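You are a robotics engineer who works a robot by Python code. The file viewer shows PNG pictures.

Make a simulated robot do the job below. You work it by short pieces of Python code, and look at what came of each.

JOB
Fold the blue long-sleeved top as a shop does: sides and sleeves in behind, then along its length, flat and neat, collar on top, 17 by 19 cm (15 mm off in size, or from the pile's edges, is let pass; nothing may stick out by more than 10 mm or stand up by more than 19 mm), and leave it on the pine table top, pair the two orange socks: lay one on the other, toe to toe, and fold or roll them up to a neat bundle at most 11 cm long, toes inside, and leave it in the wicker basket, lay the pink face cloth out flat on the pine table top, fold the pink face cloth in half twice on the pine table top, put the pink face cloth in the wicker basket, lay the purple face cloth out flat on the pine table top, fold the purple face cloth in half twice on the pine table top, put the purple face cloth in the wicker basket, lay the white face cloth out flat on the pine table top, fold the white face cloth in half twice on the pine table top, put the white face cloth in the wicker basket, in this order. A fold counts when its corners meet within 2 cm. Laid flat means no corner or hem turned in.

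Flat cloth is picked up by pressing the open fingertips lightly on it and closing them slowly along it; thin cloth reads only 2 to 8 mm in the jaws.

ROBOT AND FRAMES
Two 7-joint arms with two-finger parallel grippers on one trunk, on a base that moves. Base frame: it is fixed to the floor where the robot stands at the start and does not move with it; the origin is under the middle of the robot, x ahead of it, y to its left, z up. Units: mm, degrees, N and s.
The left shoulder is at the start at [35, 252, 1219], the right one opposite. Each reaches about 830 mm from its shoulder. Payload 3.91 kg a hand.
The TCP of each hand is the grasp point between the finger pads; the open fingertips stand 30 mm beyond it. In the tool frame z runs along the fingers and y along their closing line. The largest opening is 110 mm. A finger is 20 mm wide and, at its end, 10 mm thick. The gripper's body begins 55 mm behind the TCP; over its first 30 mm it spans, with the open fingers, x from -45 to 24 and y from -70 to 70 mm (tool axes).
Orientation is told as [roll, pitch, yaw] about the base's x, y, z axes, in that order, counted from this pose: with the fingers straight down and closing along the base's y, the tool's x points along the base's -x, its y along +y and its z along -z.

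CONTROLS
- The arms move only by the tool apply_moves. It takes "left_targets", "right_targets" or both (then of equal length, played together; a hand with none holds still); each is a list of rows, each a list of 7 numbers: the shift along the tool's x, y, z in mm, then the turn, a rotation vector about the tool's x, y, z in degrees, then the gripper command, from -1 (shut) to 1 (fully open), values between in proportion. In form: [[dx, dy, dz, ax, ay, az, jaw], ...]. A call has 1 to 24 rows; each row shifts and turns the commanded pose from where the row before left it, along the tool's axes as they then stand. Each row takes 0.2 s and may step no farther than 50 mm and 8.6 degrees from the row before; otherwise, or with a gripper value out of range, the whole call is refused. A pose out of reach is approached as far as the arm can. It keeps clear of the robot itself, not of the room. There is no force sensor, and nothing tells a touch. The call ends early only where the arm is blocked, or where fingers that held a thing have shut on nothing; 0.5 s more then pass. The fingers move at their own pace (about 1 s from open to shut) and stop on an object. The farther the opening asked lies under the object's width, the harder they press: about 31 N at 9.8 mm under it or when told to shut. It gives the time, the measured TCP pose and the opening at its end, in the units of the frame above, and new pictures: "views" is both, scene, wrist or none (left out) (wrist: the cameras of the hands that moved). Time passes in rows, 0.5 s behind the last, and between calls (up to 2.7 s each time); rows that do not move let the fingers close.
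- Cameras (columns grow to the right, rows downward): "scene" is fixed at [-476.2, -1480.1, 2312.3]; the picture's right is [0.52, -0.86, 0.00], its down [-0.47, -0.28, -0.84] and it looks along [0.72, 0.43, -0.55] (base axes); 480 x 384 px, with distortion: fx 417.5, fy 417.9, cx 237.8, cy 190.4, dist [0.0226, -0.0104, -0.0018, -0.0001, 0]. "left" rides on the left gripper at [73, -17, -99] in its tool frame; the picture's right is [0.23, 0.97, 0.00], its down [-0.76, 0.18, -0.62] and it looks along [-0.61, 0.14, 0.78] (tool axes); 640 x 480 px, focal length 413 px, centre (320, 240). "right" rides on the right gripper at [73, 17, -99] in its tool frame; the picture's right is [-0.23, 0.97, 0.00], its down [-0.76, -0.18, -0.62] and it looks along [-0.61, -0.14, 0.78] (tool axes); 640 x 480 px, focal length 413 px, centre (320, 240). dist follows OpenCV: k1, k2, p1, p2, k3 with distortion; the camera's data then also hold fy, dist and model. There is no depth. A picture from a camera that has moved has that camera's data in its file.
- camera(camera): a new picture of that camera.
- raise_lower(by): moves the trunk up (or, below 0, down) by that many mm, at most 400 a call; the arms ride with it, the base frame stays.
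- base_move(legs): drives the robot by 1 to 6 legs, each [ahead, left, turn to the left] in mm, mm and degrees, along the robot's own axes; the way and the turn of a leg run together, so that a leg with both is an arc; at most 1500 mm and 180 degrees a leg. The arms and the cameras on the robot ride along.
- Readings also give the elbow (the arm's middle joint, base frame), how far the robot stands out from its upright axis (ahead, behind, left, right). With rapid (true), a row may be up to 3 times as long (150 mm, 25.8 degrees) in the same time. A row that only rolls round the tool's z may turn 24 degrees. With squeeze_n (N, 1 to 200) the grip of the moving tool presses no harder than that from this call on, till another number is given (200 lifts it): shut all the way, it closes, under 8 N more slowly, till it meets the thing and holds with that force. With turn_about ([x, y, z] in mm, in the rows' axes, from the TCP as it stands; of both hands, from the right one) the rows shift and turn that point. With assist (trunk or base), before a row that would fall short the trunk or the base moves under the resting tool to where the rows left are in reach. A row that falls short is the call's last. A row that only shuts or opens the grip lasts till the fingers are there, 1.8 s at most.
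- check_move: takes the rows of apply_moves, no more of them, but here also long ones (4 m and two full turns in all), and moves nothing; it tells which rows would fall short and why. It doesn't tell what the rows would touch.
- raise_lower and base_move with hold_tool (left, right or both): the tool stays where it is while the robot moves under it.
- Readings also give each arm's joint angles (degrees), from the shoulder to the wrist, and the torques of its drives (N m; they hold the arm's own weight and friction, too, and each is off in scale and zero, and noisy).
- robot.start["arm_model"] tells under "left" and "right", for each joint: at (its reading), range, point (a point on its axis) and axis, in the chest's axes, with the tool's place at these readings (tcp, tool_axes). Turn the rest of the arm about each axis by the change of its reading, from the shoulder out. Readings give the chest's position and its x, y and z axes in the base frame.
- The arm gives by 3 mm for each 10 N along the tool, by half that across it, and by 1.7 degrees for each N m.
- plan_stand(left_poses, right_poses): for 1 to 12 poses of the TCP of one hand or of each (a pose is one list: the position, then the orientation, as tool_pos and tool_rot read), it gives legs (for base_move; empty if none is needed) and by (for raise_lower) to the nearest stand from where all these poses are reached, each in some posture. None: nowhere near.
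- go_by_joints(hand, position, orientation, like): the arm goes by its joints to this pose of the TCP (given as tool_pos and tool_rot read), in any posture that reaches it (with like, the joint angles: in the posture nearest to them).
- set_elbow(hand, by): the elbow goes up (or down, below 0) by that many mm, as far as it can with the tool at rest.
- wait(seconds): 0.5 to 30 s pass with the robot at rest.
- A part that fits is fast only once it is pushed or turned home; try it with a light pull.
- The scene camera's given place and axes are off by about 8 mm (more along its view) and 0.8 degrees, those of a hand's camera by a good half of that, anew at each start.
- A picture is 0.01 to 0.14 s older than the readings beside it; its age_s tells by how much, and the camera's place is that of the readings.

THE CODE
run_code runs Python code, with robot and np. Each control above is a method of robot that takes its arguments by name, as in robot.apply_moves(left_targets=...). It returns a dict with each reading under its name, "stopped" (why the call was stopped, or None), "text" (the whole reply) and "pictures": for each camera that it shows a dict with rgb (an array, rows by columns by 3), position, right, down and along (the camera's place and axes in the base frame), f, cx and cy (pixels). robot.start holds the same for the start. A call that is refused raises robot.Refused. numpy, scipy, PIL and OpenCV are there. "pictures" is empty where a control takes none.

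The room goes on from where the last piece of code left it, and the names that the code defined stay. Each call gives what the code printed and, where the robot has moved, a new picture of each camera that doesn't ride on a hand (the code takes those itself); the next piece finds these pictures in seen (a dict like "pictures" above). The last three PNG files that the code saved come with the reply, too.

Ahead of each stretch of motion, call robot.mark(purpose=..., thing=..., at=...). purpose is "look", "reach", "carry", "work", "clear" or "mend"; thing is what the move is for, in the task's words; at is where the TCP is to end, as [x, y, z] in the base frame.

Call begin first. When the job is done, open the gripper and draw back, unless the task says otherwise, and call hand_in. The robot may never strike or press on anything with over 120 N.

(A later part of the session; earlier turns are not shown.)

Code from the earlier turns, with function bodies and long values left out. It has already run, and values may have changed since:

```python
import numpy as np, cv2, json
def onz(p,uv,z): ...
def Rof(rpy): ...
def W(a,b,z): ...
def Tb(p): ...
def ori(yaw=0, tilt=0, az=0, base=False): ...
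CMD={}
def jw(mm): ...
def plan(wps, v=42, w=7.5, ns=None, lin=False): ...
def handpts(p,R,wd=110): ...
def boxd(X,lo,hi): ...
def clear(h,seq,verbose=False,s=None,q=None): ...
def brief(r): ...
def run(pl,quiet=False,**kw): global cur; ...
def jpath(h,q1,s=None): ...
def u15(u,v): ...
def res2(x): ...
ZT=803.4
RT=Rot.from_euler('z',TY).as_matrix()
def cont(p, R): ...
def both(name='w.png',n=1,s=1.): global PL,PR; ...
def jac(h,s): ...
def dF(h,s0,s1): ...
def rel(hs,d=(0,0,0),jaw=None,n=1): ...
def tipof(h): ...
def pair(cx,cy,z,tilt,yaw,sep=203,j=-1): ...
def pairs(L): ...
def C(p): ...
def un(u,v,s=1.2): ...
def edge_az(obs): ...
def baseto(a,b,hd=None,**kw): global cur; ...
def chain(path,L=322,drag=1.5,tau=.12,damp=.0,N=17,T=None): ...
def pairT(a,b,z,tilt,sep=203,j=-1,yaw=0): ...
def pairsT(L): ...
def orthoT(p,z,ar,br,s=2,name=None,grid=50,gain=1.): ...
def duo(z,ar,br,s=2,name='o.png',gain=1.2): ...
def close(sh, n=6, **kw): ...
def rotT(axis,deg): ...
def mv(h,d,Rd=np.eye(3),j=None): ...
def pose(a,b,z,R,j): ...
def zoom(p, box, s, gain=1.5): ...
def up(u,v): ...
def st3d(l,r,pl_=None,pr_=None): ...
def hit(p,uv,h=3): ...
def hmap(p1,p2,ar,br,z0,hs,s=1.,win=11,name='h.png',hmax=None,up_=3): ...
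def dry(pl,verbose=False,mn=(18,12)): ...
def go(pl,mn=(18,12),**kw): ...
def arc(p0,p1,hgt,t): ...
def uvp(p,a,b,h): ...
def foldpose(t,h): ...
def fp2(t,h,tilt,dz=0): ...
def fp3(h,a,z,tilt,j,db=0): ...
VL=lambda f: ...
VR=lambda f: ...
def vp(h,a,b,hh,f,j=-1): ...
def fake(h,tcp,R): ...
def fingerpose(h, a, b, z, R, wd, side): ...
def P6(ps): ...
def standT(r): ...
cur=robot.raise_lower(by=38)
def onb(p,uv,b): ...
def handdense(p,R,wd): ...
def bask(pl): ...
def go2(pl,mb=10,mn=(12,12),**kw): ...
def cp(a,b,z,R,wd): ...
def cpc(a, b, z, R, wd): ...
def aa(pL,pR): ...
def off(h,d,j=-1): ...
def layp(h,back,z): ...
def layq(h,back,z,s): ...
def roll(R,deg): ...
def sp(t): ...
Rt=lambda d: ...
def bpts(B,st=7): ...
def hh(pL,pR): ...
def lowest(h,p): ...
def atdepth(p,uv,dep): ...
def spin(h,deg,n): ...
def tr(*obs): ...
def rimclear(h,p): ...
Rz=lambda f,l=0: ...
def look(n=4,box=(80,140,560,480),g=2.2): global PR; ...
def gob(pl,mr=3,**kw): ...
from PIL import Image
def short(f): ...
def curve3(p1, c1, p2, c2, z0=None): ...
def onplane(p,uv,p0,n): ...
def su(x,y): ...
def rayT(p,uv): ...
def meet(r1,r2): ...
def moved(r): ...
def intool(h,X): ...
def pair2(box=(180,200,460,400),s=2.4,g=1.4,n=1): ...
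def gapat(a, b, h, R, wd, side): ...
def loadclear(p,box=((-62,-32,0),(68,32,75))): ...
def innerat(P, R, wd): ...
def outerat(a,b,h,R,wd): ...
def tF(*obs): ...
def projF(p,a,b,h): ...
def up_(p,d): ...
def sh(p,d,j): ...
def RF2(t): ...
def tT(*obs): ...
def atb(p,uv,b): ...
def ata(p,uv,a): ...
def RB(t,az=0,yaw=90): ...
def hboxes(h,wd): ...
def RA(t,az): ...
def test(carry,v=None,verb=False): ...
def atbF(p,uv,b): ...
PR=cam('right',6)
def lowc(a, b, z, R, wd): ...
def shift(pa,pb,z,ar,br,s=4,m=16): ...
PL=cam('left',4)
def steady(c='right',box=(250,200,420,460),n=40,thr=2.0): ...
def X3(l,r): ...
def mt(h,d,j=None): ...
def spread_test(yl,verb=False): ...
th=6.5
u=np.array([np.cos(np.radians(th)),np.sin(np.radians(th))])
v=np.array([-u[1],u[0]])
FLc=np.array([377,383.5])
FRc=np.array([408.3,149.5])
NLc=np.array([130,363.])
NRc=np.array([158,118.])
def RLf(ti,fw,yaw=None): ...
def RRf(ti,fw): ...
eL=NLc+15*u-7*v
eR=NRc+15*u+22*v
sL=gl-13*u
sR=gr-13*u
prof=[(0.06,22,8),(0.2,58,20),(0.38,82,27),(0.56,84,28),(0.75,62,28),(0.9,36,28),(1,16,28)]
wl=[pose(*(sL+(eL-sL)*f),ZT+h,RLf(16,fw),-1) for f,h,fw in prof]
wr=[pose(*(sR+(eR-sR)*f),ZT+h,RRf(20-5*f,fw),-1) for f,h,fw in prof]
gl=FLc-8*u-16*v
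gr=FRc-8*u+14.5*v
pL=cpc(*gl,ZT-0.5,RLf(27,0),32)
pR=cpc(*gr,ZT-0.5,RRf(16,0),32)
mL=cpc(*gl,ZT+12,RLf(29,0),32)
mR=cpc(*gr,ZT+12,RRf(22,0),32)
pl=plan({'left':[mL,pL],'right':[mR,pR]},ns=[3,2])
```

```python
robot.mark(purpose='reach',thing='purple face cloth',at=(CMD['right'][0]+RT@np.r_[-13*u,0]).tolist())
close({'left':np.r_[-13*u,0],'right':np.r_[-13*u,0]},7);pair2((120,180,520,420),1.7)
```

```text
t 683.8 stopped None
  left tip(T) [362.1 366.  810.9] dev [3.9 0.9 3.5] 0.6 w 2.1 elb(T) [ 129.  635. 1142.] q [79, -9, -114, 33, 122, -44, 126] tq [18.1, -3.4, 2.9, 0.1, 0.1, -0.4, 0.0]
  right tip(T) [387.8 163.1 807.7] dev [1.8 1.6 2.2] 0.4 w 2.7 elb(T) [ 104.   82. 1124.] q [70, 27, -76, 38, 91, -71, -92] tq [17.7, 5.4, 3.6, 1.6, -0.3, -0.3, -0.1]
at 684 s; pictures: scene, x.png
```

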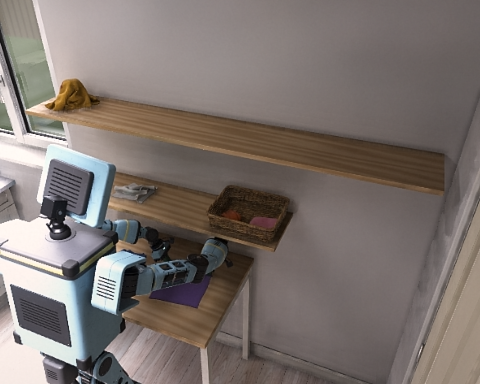

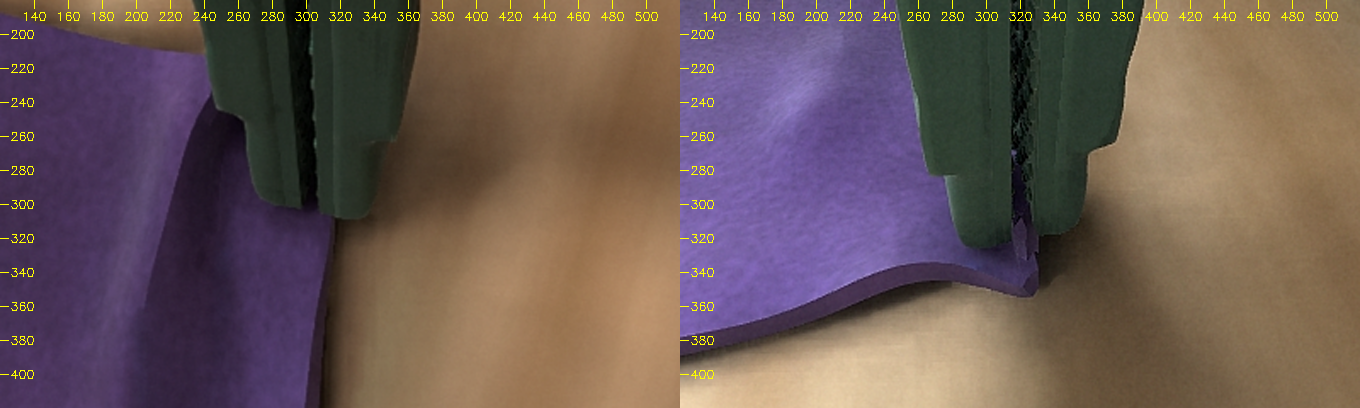

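```python
both('w.png',3)
Image.fromarray(np.hstack([zoom(PL,(220,200,380,360),4.2,2.2),zoom(PR,(240,220,400,380),4.2,1.8)])).save('x.png')
Image.fromarray(zoom(PR,(100,130,420,330),4,1.4)).save('y.png')
```

```text
at 684 s; pictures: w.png, x.png, y.png
```

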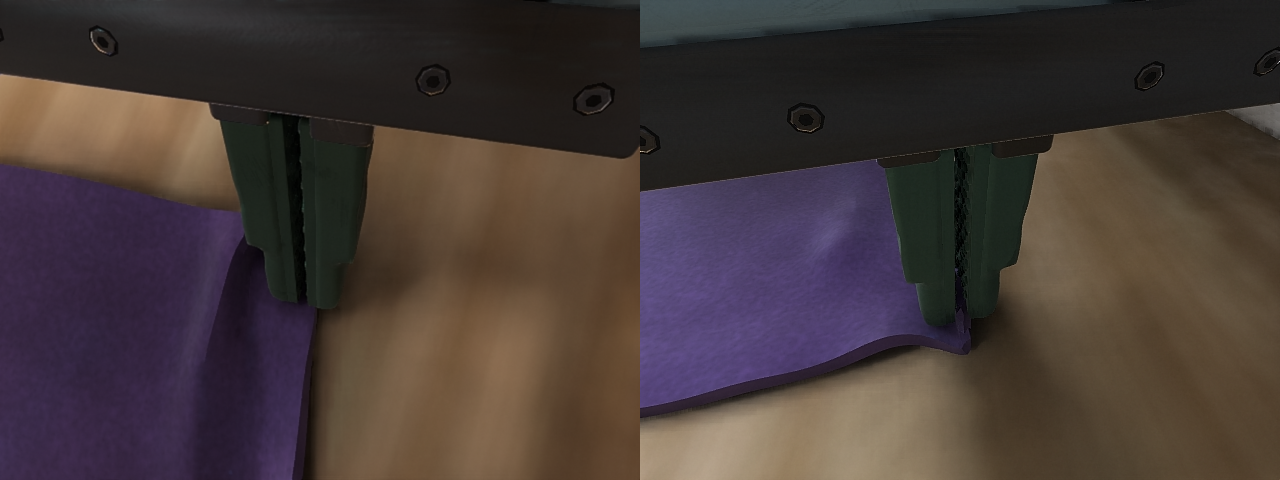

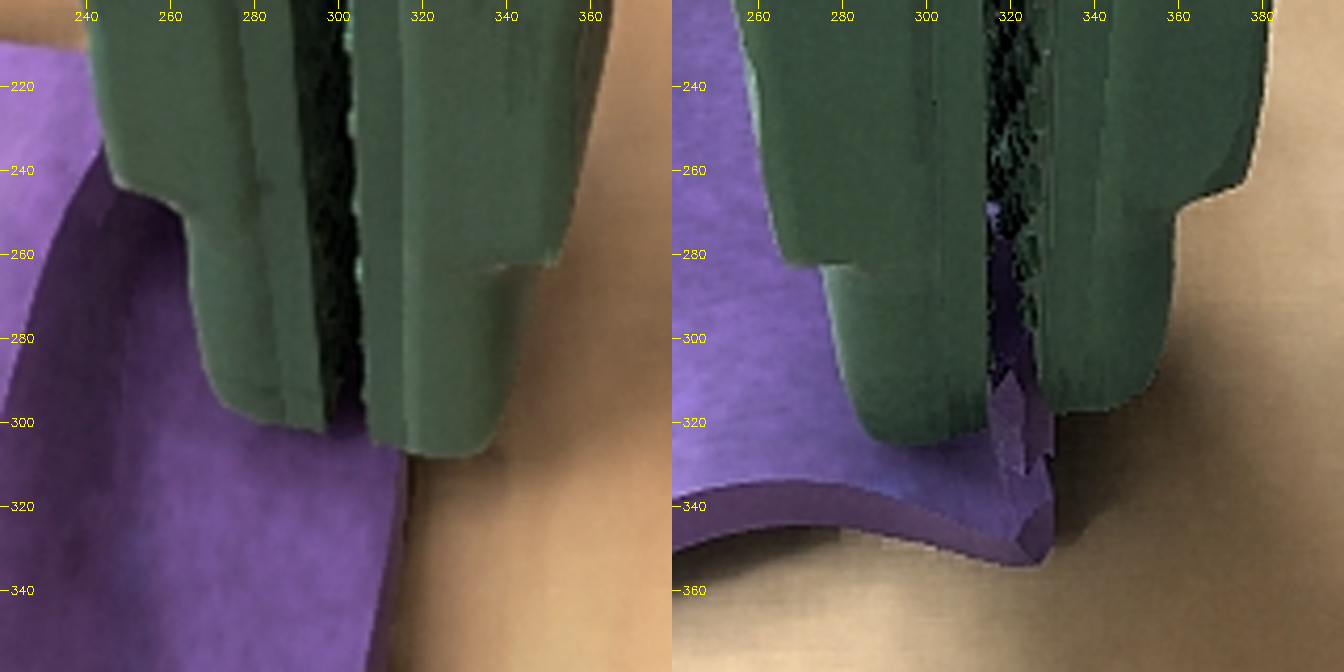

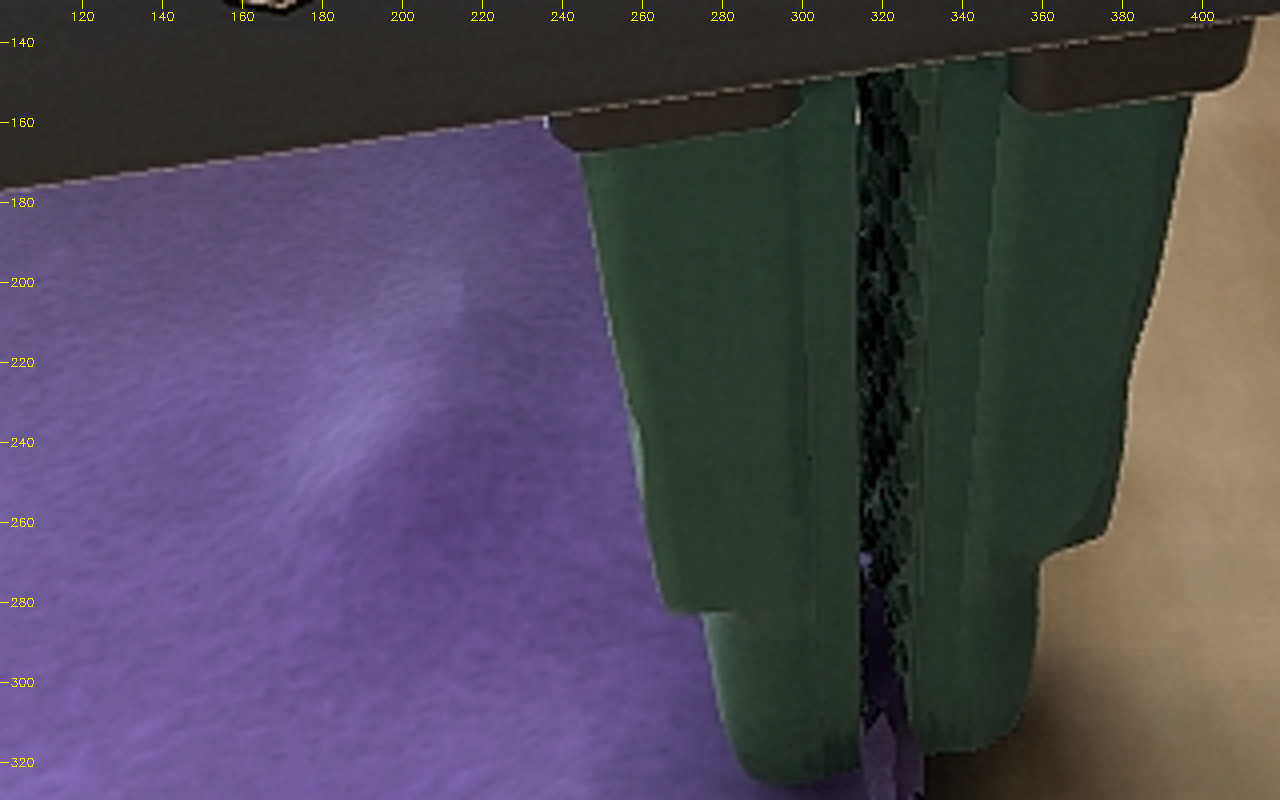

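```python
sL=Tb(tipof('left'))[:2];sR=Tb(tipof('right'))[:2];print(sL,sR)
wl=[pose(*(sL-10*u+1*v),ZT+24,RLf(26,7),-1),pose(*(sL-36*u+3*v),ZT+52,RLf(22,17),-1)]
wr=[pose(*(sR-10*u),ZT+21,RRf(16,7),-1),pose(*(sR-38*u-1*v),ZT+48,RRf(16,17),-1)]
pl=plan({'left':wl,'right':wr},ns=[2,3])
if dry(pl,mn=(12,12)):
    robot.mark(purpose='work',thing='purple face cloth',at=wr[-1][0].tolist())
    run(pl);both('w.png',2)
    Image.fromarray(np.hstack([zoom(PL,(200,200,400,400),3.3,2.0),zoom(PR,(220,220,420,420),3.3,1.6)])).save('x.png')
```

```text
[357.95 365.23] [385.79 161.53]
left min clear shelf/upper/table/wall [ 20. 250.  59. 177.] ikerr 73.3 q_end [ 109.  -18. -147.   73.  114.   -9.  172.] elb [ 480. -176. 1294.]
right min clear shelf/upper/table/wall [ 23. 415.  77. 140.] ikerr 0.1 q_end [ 65.  51. -76.  81.  82. -54. -73.] elb [ 461. -812. 1140.]
rows 5 room 20 arm-arm 164.0 156.0 at 5 | every row is in reach | OK
t 687.5 stopped None
  left tip(T) [324.1 364.5 856.9] dev [2.1 0.5 1.4] 0.6 w 2.1 elb(T) [  39.  656. 1006.] q [44, -6, -46, 74, 23, -76, 141] tq [18.0, -7.0, 3.4, 7.5, -0.1, 0.4, 0.0]
  right tip(T) [348.5 157.3 851.6] dev [0.4 1.  0.2] 0.2 w 2.7 elb(T) [  23.  -33. 1138.] q [64, 51, -75, 81, 82, -55, -74] tq [18.6, 6.7, 8.4, 2.6, -0.0, 0.3, 0.0]
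at 688 s; pictures: scene, w.png, x.png
```

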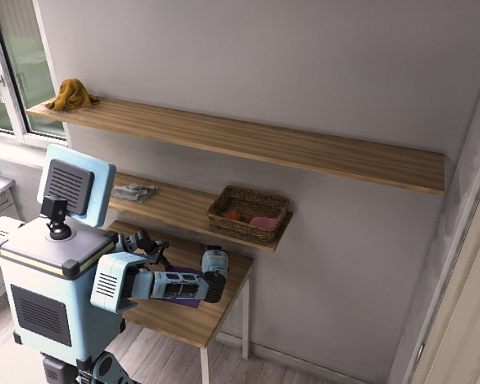

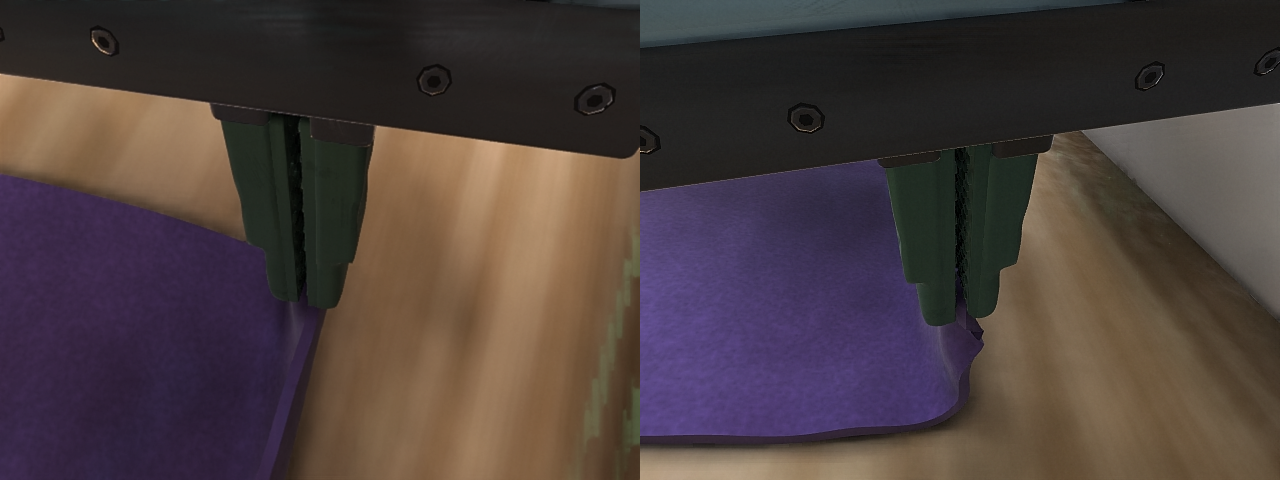

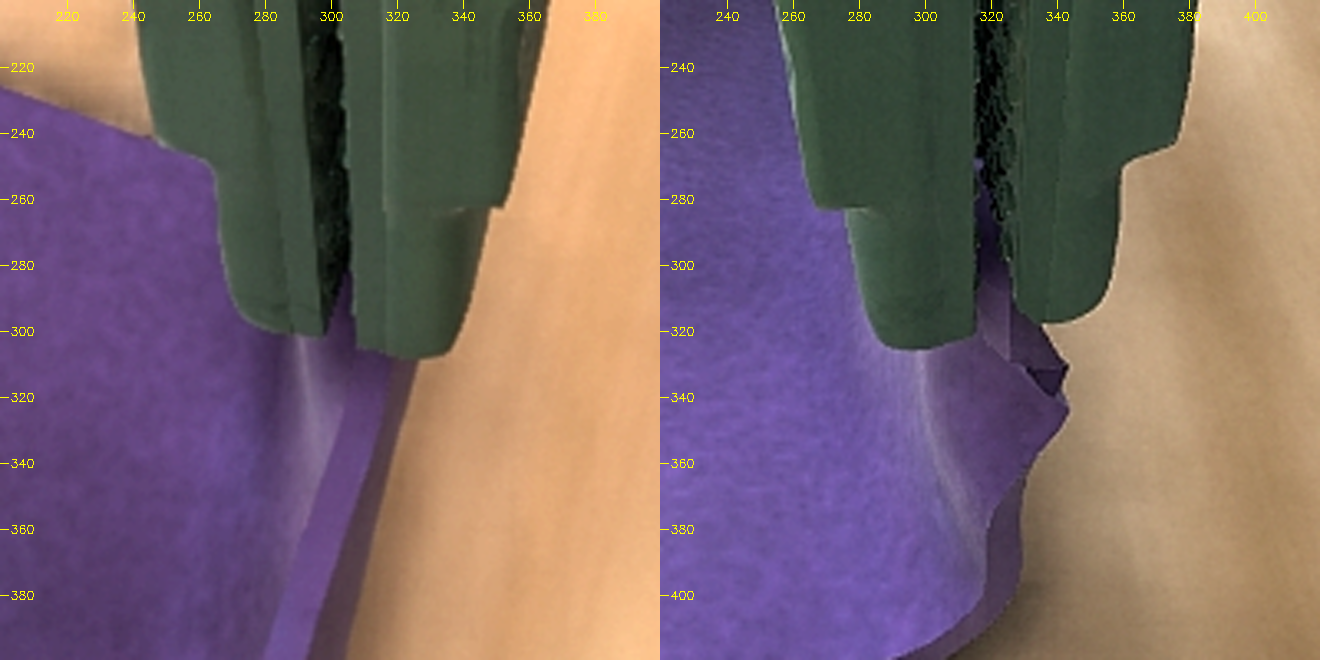

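```python
cL=Tb(tipof('left'))[:2];cR=Tb(tipof('right'))[:2]
eL=NLc+2*u-6*v;eR=NRc+15*u+21.5*v
prof=[(0.22,78,25),(0.47,84,28),(0.70,64,28),(0.88,38,28),(1,16,28)]
def mk(tl=(20,18,16,15,15),yl=None,fl=1.):
    wl=[pose(*(cL+(eL-cL)*f),ZT+h+(4 if f<1 else 0),RLf(t,fw*fl,yl),-1) for (f,h,fw),t in zip(prof,tl)]
    wr=[pose(*(cR+(eR-cR)*f),ZT+h,RRf(15,fw),-1) for f,h,fw in prof]
    return wl,wr
wl,wr=mk();pl=plan({'left':wl,'right':wr},v=[26,26,26,20,14]);dry(pl,True,mn=(12,12))
```

```text
[312. 374. 882.] [ 50. 451.  91. 241.   0.] [ 44.  -6. -46.  74.  23. -76. 141.] [  38.  657. 1006.]
[293. 373. 899.] [ 62. 442. 104. 264.   0.] [ 42.  -5. -48.  82.  18. -79. 144.] [ 28. 663. 996.]
[271. 372. 910.] [ 86. 441. 111. 290.   0.] [ 39.  -3. -51.  89.  13. -82. 147.] [ 17. 669. 987.]
[248. 370. 914.] [ 98. 447. 113. 316.   0.] [ 37.  -3. -54.  94.   9. -85. 150.] [  5. 672. 979.]
[223. 369. 917.] [116. 456. 106. 343.   0.] [ 35.  -2. -56.  99.   5. -87. 152.] [ -7. 673. 972.]
[199. 367. 911.] [138. 469. 100. 367.   0.] [ 33.  -2. -58. 102.   2. -89. 154.] [-20. 673. 964.]
[177. 366. 898.] [163. 489.  95. 390.   0.] [ 30.  -2. -61. 103.  -1. -90. 156.] [-34. 674. 957.]
[160. 365. 887.] [184. 507.  87. 407.   0.] [ 28.  -2. -62. 104.  -3. -90. 157.] [-47. 676. 951.]
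[146. 364. 875.] [202. 510.  76. 422.   0.] [ 26.  -1. -64. 104.  -5. -89. 158.] [-58. 677. 947.]
[134. 364. 865.] [218. 510.  65. 433.   0.] [ 24.  -1. -65. 104.  -7. -88. 159.] [-67. 679. 943.]
[125. 364. 854.] [231. 510.  55. 442.   0.] [ 23.  -1. -66. 103.  -8. -87. 159.] [-75. 682. 940.]
[118. 363. 845.] [242. 510.  45. 449.   0.] [ 22.  -0. -67. 103.  -9. -86. 160.] [-82. 683. 938.]
left min clear shelf/upper/table/wall [ 50. 441.  45. 241.] ikerr 0.2 q_end [ 22.  -0. -67. 103.  -9. -86. 160.] elb [ 252. -119.  938.]
[341. 147. 879.] [ 29. 423.  99. 205.   0.] [ 64.  51. -75.  81.  81. -55. -73.] [  23.  -33. 1138.]
[322. 146. 896.] [ 31. 419. 111. 228.   0.] [ 63.  57. -75.  91.  77. -51. -68.] [   1.  -54. 1148.]
[302. 144. 907.] [ 49. 421. 117. 253.   0.] [ 62.  62. -75.  99.  72. -48. -63.] [ -21.  -71. 1157.]
[279. 142. 911.] [ 72. 427. 119. 278.   0.] [ 60.  66. -75. 105.  69. -45. -59.] [ -40.  -83. 1164.]
[256. 140. 913.] [ 94. 435. 118. 303.   0.] [ 58.  69. -75. 110.  65. -43. -56.] [ -59.  -93. 1172.]
[234. 138. 908.] [113. 446. 113. 325.   0.] [ 56.  72. -76. 114.  61. -41. -53.] [ -74. -100. 1177.]
[213. 137. 894.] [137. 461. 100. 346.   0.] [ 53.  74. -77. 116.  57. -38. -50.] [ -85. -104. 1179.]
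[197. 135. 883.] [157. 474.  88. 362.   0.] [ 50.  75. -77. 117.  54. -36. -48.] [ -93. -106. 1179.]
[184. 134. 871.] [175. 485.  76. 376.   0.] [ 48.  76. -78. 118.  50. -34. -45.] [ -98. -108. 1179.]
[173. 133. 861.] [189. 494.  66. 386.   0.] [ 46.  76. -79. 118.  47. -32. -43.] [-103. -108. 1178.]
[164. 132. 852.] [201. 501.  58. 395.   0.] [ 45.  76. -79. 118.  44. -31. -41.] [-106. -109. 1176.]
[158. 132. 845.] [211. 503.  50. 401.   0.] [ 43.  76. -79. 118.  42. -30. -40.] [-108. -109. 1175.]
right min clear shelf/upper/table/wall [ 29. 419.  50. 205.] ikerr 0.1 q_end [ 43.  76. -79. 118.  42. -30. -40.] elb [ 343. -906. 1175.]
rows 11 room 31 arm-arm 156.0 145.0 at 9 | every row is in reach | OK
at 688 s; pictures: scene
```

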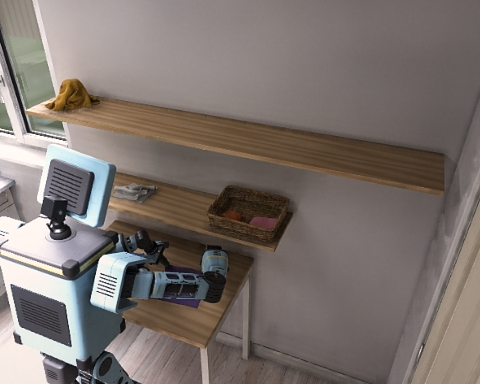

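```python
pl=plan({'left':wl[:4],'right':wr[:4]},v=[26,26,26,22])
robot.mark(purpose='work',thing='purple face cloth',at=wr[-1][0].tolist())
go(pl,mn=(12,12));both('w.png',2);duo(ZT+4,(60,320),(80,420),2)
```

```text
left min clear shelf/upper/table/wall [ 50. 442.  71. 241.] ikerr 0.0 q_end [ 25.  -1. -64. 104.  -6. -89. 158.] elb [ 273. -121.  945.]
right min clear shelf/upper/table/wall [ 29. 419.  72. 205.] ikerr 0.1 q_end [ 47.  76. -78. 118.  49. -33. -45.] elb [ 350. -904. 1178.]
rows 8 room 31 arm-arm 156.0 145.0 at 8 | every row is in reach | OK
t 689.9 stopped None
  left tip(T) [157.4 356.6 847.1] dev [ 2.  -1.4  1.6] 0.4 w 2.1 elb(T) [-75. 668. 942.] q [22, -3, -61, 104, -8, -88, 155] tq [9.1, -7.5, 2.1, 7.3, -0.9, -0.4, 0.2]
  right tip(T) [191.3 145.8 842. ] dev [-0.4  2.7  0.5] 0.5 w 2.7 elb(T) [-100. -108. 1177.] q [47, 76, -78, 118, 49, -33, -45] tq [10.8, 11.6, 6.7, 1.8, -0.4, -0.2, -0.1]
at 690 s; pictures: scene, w.png, o.png
```

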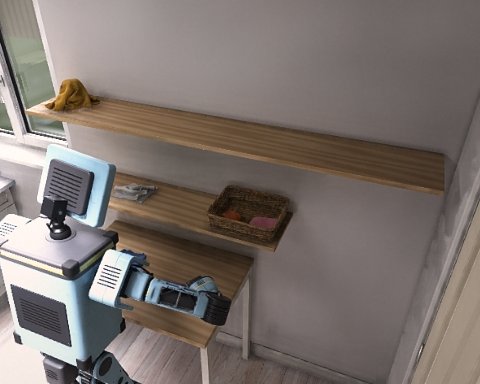

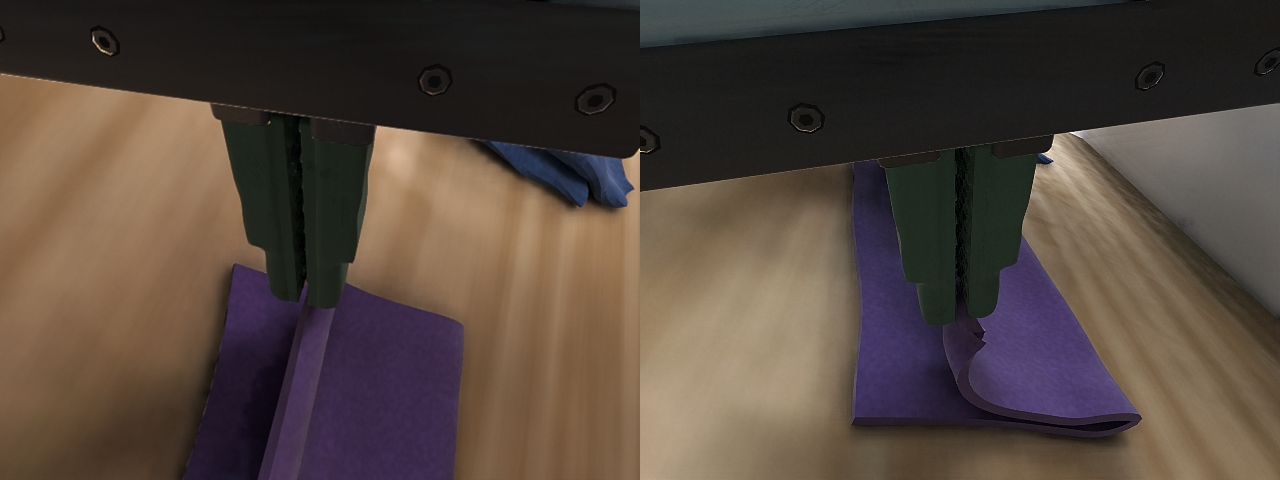

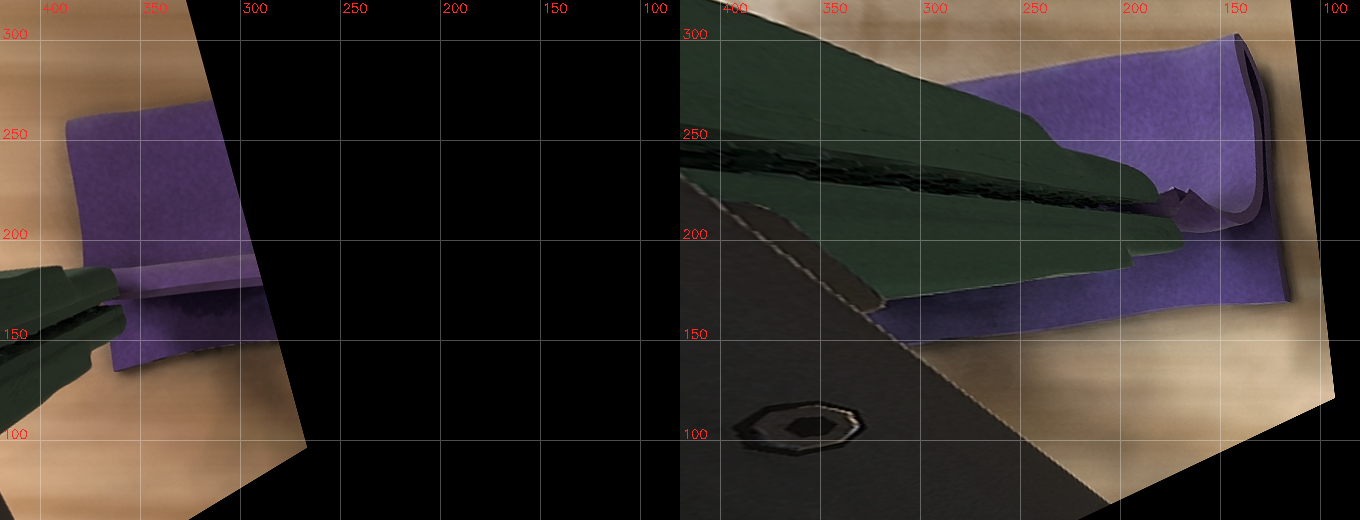

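```python
Image.fromarray(np.hstack([zoom(PL,(180,220,480,460),2.2,1.8),zoom(PR,(200,240,520,480),2.2,1.5)])).save('x.png')
print(hit(PL,[(234,264)],4),hit(PR,[(212,417)],4),hit(PR,[(212,424)],0))
print(hit(PL,[(462,325)],10),hit(PR,[(501,418)],10))
```

```text
[[134.6 362.7]] [[169.  117.5]] [[170.2 117.8]]
[[254. 384.]] [[295.  135.7]]
at 690 s; pictures: x.png
```

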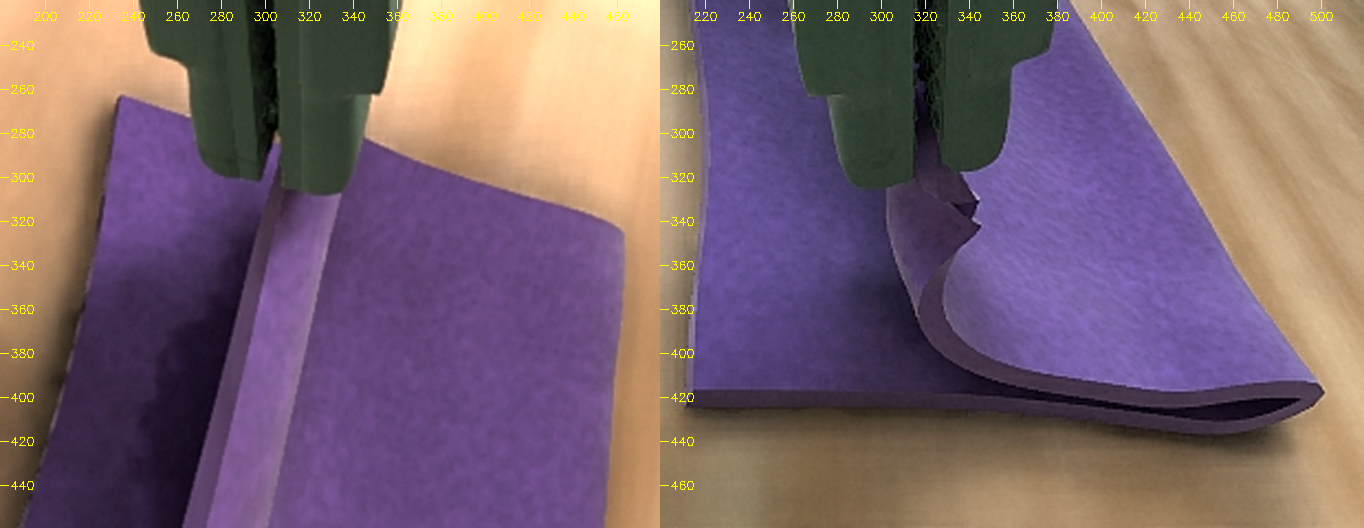

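```python
th=8.1;u=np.array([np.cos(np.radians(th)),np.sin(np.radians(th))]);v=np.array([-u[1],u[0]])
NLc=np.array([134.6,362.7]);NRc=np.array([169.3,117.6])
eL=NLc+3*u-10*v-[2,-1.4];eR=NRc+15*u+22.5*v-[-.4,2.7]
RLe=CMD['left'][1];RRe=CMD['right'][1]
cL=Tb(tipof('left'))[:2];cR=Tb(tipof('right'))[:2];print(cL,eL,cR,eR)
wl=[pose(*(cL+.7*(eL-cL)),ZT+27,RLe,-1),pose(*eL,ZT+15,RLe,-1)]
wr=[pose(*(cR+.7*(eR-cR)),ZT+26,RRe,-1),pose(*eR,ZT+16,RRe,-1)]
pl=plan({'left':wl,'right':wr},ns=[2,2])
robot.mark(purpose='work',thing='purple face cloth',at=wr[-1][0].tolist())
go(pl,mn=(12,12));both('w.png',2)
Image.fromarray(np.hstack([zoom(PL,(180,200,480,440),2.2,1.8),zoom(PR,(200,220,520,460),2.2,1.5)])).save('x.png')
```

```text
[155.37 358.09] [136.98 354.62] [191.79 142.88] [181.38 139.29]
left min clear shelf/upper/table/wall [209. 510.  44. 426.] ikerr 0.2 q_end [ 19.  -2. -64. 102. -11. -85. 157.] elb [ 242. -131.  936.]
right min clear shelf/upper/table/wall [180. 489.  50. 380.] ikerr 0.2 q_end [ 44.  75. -78. 116.  45. -31. -43.] elb [ 347. -903. 1171.]
rows 4 room 44 arm-arm 145.0 145.0 at 0 | every row is in reach | OK
t 691.2 stopped None
  left tip(T) [139.  352.8 820.3] dev [ 1.9 -1.6  1.8] 0.5 w 2.1 elb(T) [-77. 681. 940.] q [22, -1, -66, 102, -8, -85, 160] tq [8.7, -5.6, 2.3, 7.1, -0.8, -0.6, 0.2]
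  right tip(T) [181.1 142.3 820.7] dev [-0.2  2.8  1.2] 0.6 w 2.7 elb(T) [-103. -106. 1171.] q [44, 75, -78, 117, 46, -30, -43] tq [9.9, 12.7, 6.9, 0.9, -0.5, -0.3, -0.1]
at 691 s; pictures: scene, w.png, x.png
```

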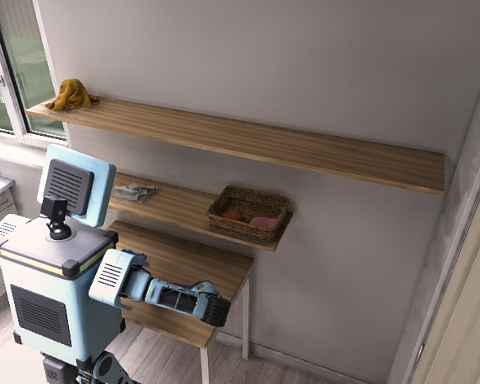

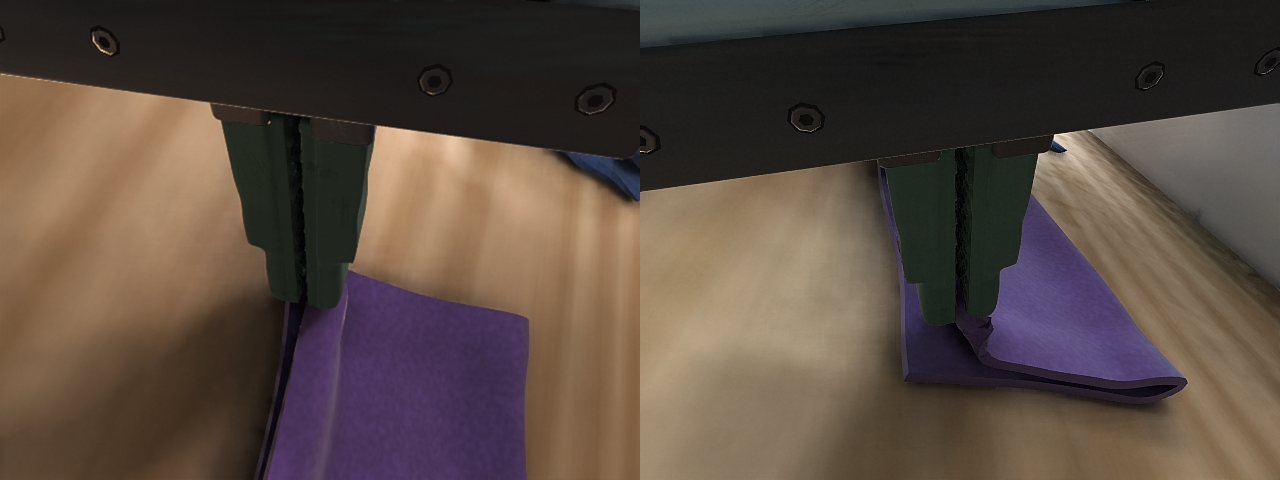

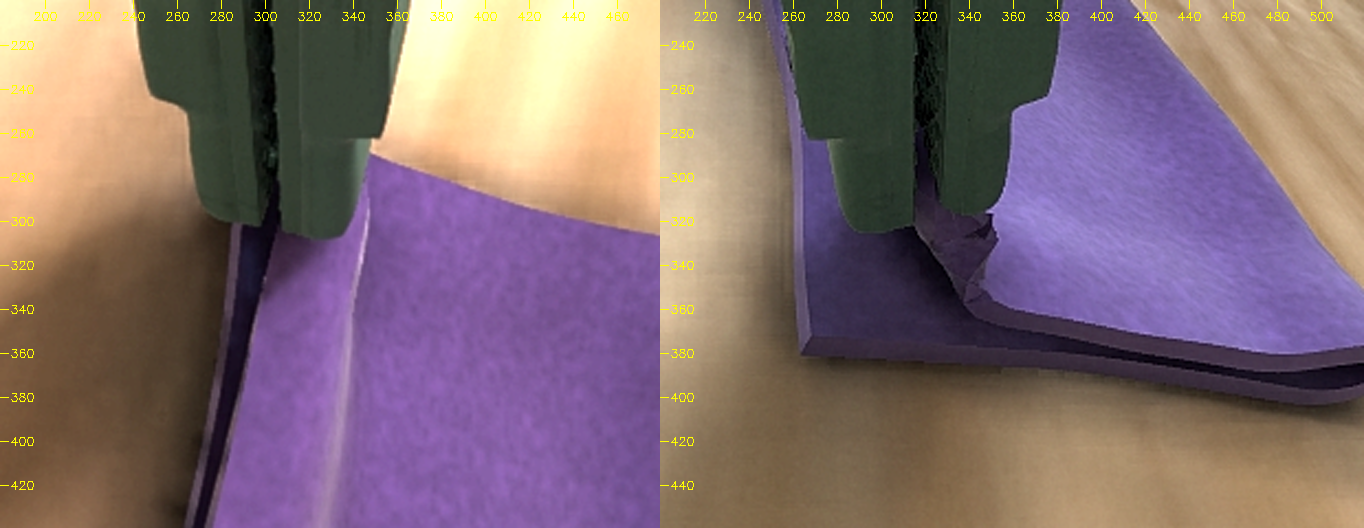

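```python
both('w.png',4)
print('fold L',hit(PL,[(528,319),(524,470)],12),'ridge',hit(PL,[(340,340),(328,470)],14),'hem top',hit(PL,[(297,335),(266,470)],10),'bottom hem',hit(PL,[(284,335),(256,470)],4))
print('R corner',hit(PR,[(266,373)],4),'fold',hit(PR,[(546,382)],10),'side',hit(PR,[(350,357),(400,368),(480,380)],9))
Image.fromarray(np.hstack([zoom(PL,(230,230,400,480),3.6,1.6),zoom(PR,(220,150,390,400),3.6,1.8)])).save('x.png')
```

```text
fold L [[248.2 385.7]
 [255.7 321.9]] ridge [[158.1 338.8]
 [167.9 297.9]] hem top [[143.3 334.9]
 [148.9 291.8]] bottom hem [[140.5 334.2]
 [147.8 290.2]]
R corner [[169.2 117. ]] fold [[297.1 138.3]] side [[198.  126.8]
 [218.4 127.1]
 [257.  130.8]]
at 691 s; pictures: w.png, x.png
```

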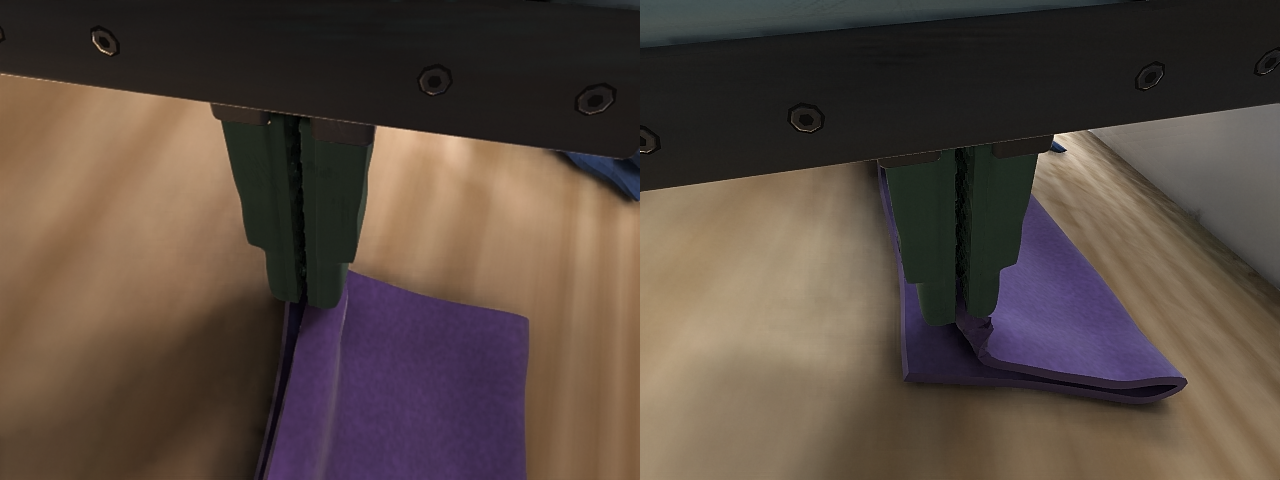

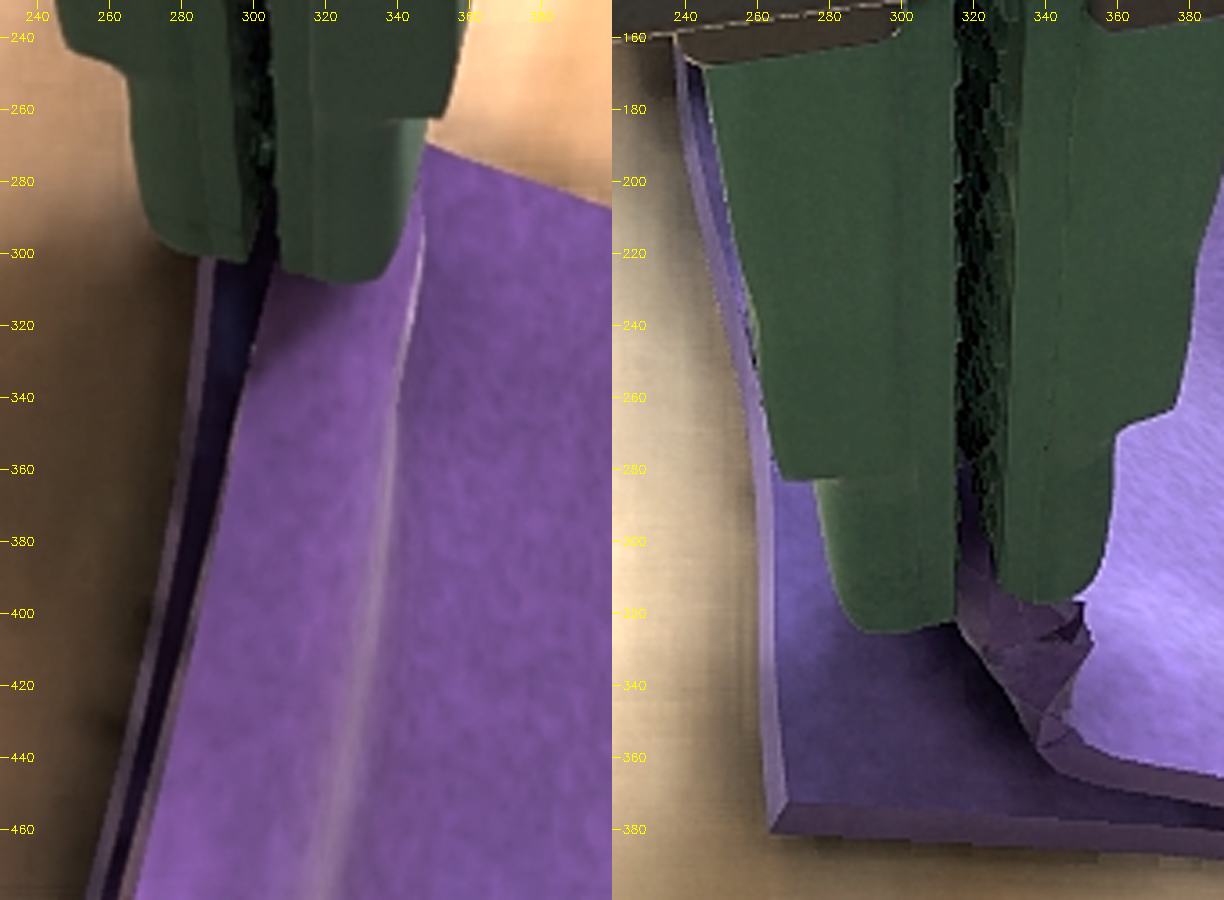

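```python
def onv(p,uvs,org,v0):
    q=C(p);out=[]
    for uv,vv in zip(uvs,np.broadcast_to(v0,len(uvs))):
        A=Tb(onz(q,[up(*uv)],ZT))[0];B=Tb(onz(q,[up(*uv)],ZT+30))[0]
        fa=(A[:2]-org)@v;fb=(B[:2]-org)@v;t=(vv-fa)/(fb-fa);X=A+t*(B-A)
        out.append([(X[:2]-org)@u,vv,X[2]-ZT])
    return np.round(out,1)
NRc=np.array([169.2,117.])
print((hit(PR,[(264,381),(340,384),(400,390),(460,398),(500,403)],0)-NRc)@np.c_[u,v])
for vv in (0,3,6): print(onv(PR,[(546,382),(480,380),(400,368),(350,358),(351,335),(348,317),(322,305)],NRc,vv).tolist())
print(((Tb(np.array(cur['right_tool_pos'])+30*Rof(cur['right_tool_rot'])[:,2]))[:2]-NRc)@np.c_[u,v])
Image.fromarray(zoom(PR,(250,280,560,420),4.2,1.8)).save('x.png')
```

```text
[[  0.92   0.07]
 [ 29.06   1.22]
 [ 54.64   0.71]
 [ 83.61  -0.89]
 [105.39  -1.87]]
[[123.1, 0.0, 13.4], [86.7, 0.0, 10.5], [46.5, 0.0, 12.5], [25.0, 0.0, 14.7], [20.1, 0.0, 24.7], [15.5, 0.0, 31.7], [5.4, 0.0, 34.5]]
[[129.5, 3.0, 10.0], [91.7, 3.0, 7.1], [50.1, 3.0, 9.1], [27.7, 3.0, 11.4], [22.7, 3.0, 21.8], [17.8, 3.0, 29.0], [7.4, 3.0, 32.0]]
[[135.9, 6.0, 6.7], [96.8, 6.0, 3.6], [53.6, 6.0, 5.8], [30.5, 6.0, 8.1], [25.2, 6.0, 18.9], [20.2, 6.0, 26.4], [9.4, 6.0, 29.5]]
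[15.33 23.38]
at 691 s; pictures: x.png
```

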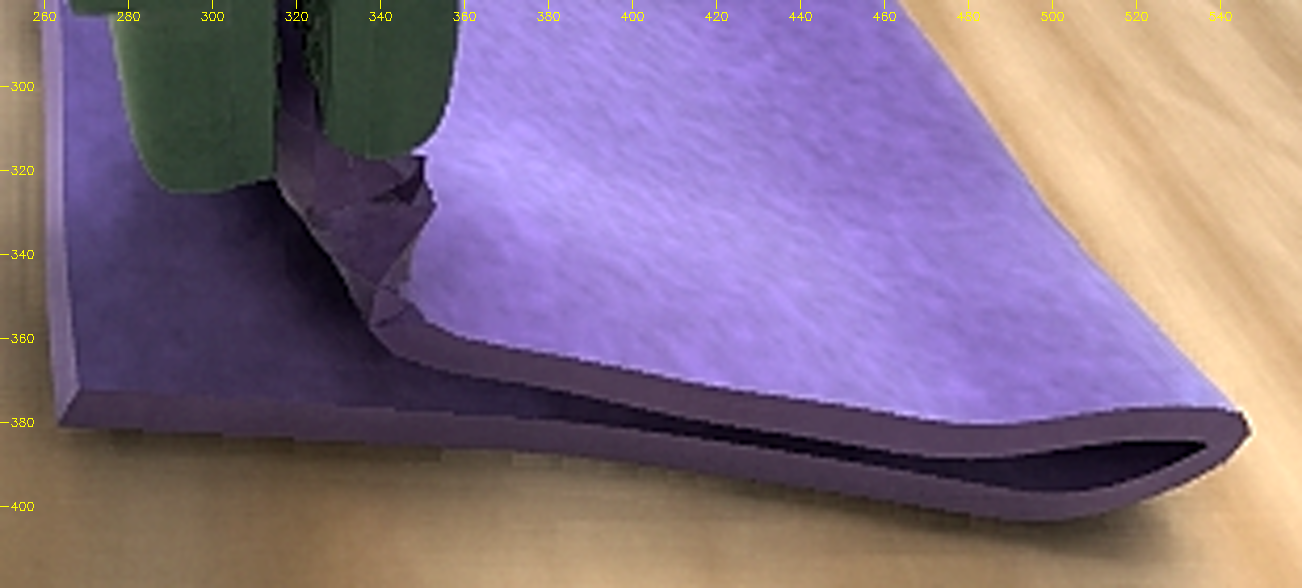

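```python
U=np.r_[u,0];V=np.r_[v,0]
tL=Tb(tipof('left'));tR=Tb(tipof('right'))
wl=[pose(*tL,RLe,-1),pose(*(tL-13*U+[0,0,1]),RLe,jw(26)),pose(*(tL-19*U+[0,0,3]),RLf(15,22),jw(26)),pose(*(tL-26*U+[0,0,34]),RLf(15,22),jw(26))]
wr=[pose(*(tR-9*U+1*V),RRe,-1),pose(*(tR-22*U+1*V),RRe,jw(26)),pose(*(tR-32*U+[0,0,-1]),RRf(15,19),jw(26)),pose(*(tR-36*U+[0,0,34]),RRf(15,19),jw(26))]
pl=plan({'left':wl,'right':wr},ns=[2,4,2,2])
robot.mark(purpose='clear',thing='purple face cloth',at=wr[-1][0].tolist())
go(pl,mn=(12,12));both('w.png',2);duo(ZT+8,(90,330),(80,420),2)
```

```text
left min clear shelf/upper/table/wall [228. 510.  44. 445.] ikerr 0.2 q_end [ 22.  -4. -65. 107.  -5. -96. 160.] elb [ 255. -138.  941.]
right min clear shelf/upper/table/wall [187. 479.  50. 390.] ikerr 0.2 q_end [ 49.  81. -79. 123.  61. -40. -52.] elb [ 336. -914. 1200.]
rows 10 room 44 arm-arm 146.0 144.0 at 3 | every row is in reach | OK
t 693.6 stopped None
  left tip(T) [113.1 350.6 853. ] dev [ 1.8 -0.3  0.5] 0.4 w 26.1 elb(T) [-76. 667. 942.] q [23, -3, -65, 107, -4, -96, 161] tq [9.6, -9.9, 1.6, 7.7, -0.4, 0.4, 0.1]
  right tip(T) [146.4 134.2 853.6] dev [0.8 0.  0.2] 0.2 w 26.1 elb(T) [-114. -115. 1199.] q [49, 81, -78, 123, 62, -41, -53] tq [9.5, 9.4, 6.9, 2.8, 0.1, 0.3, -0.0]
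at 694 s; pictures: scene, w.png, o.png
```

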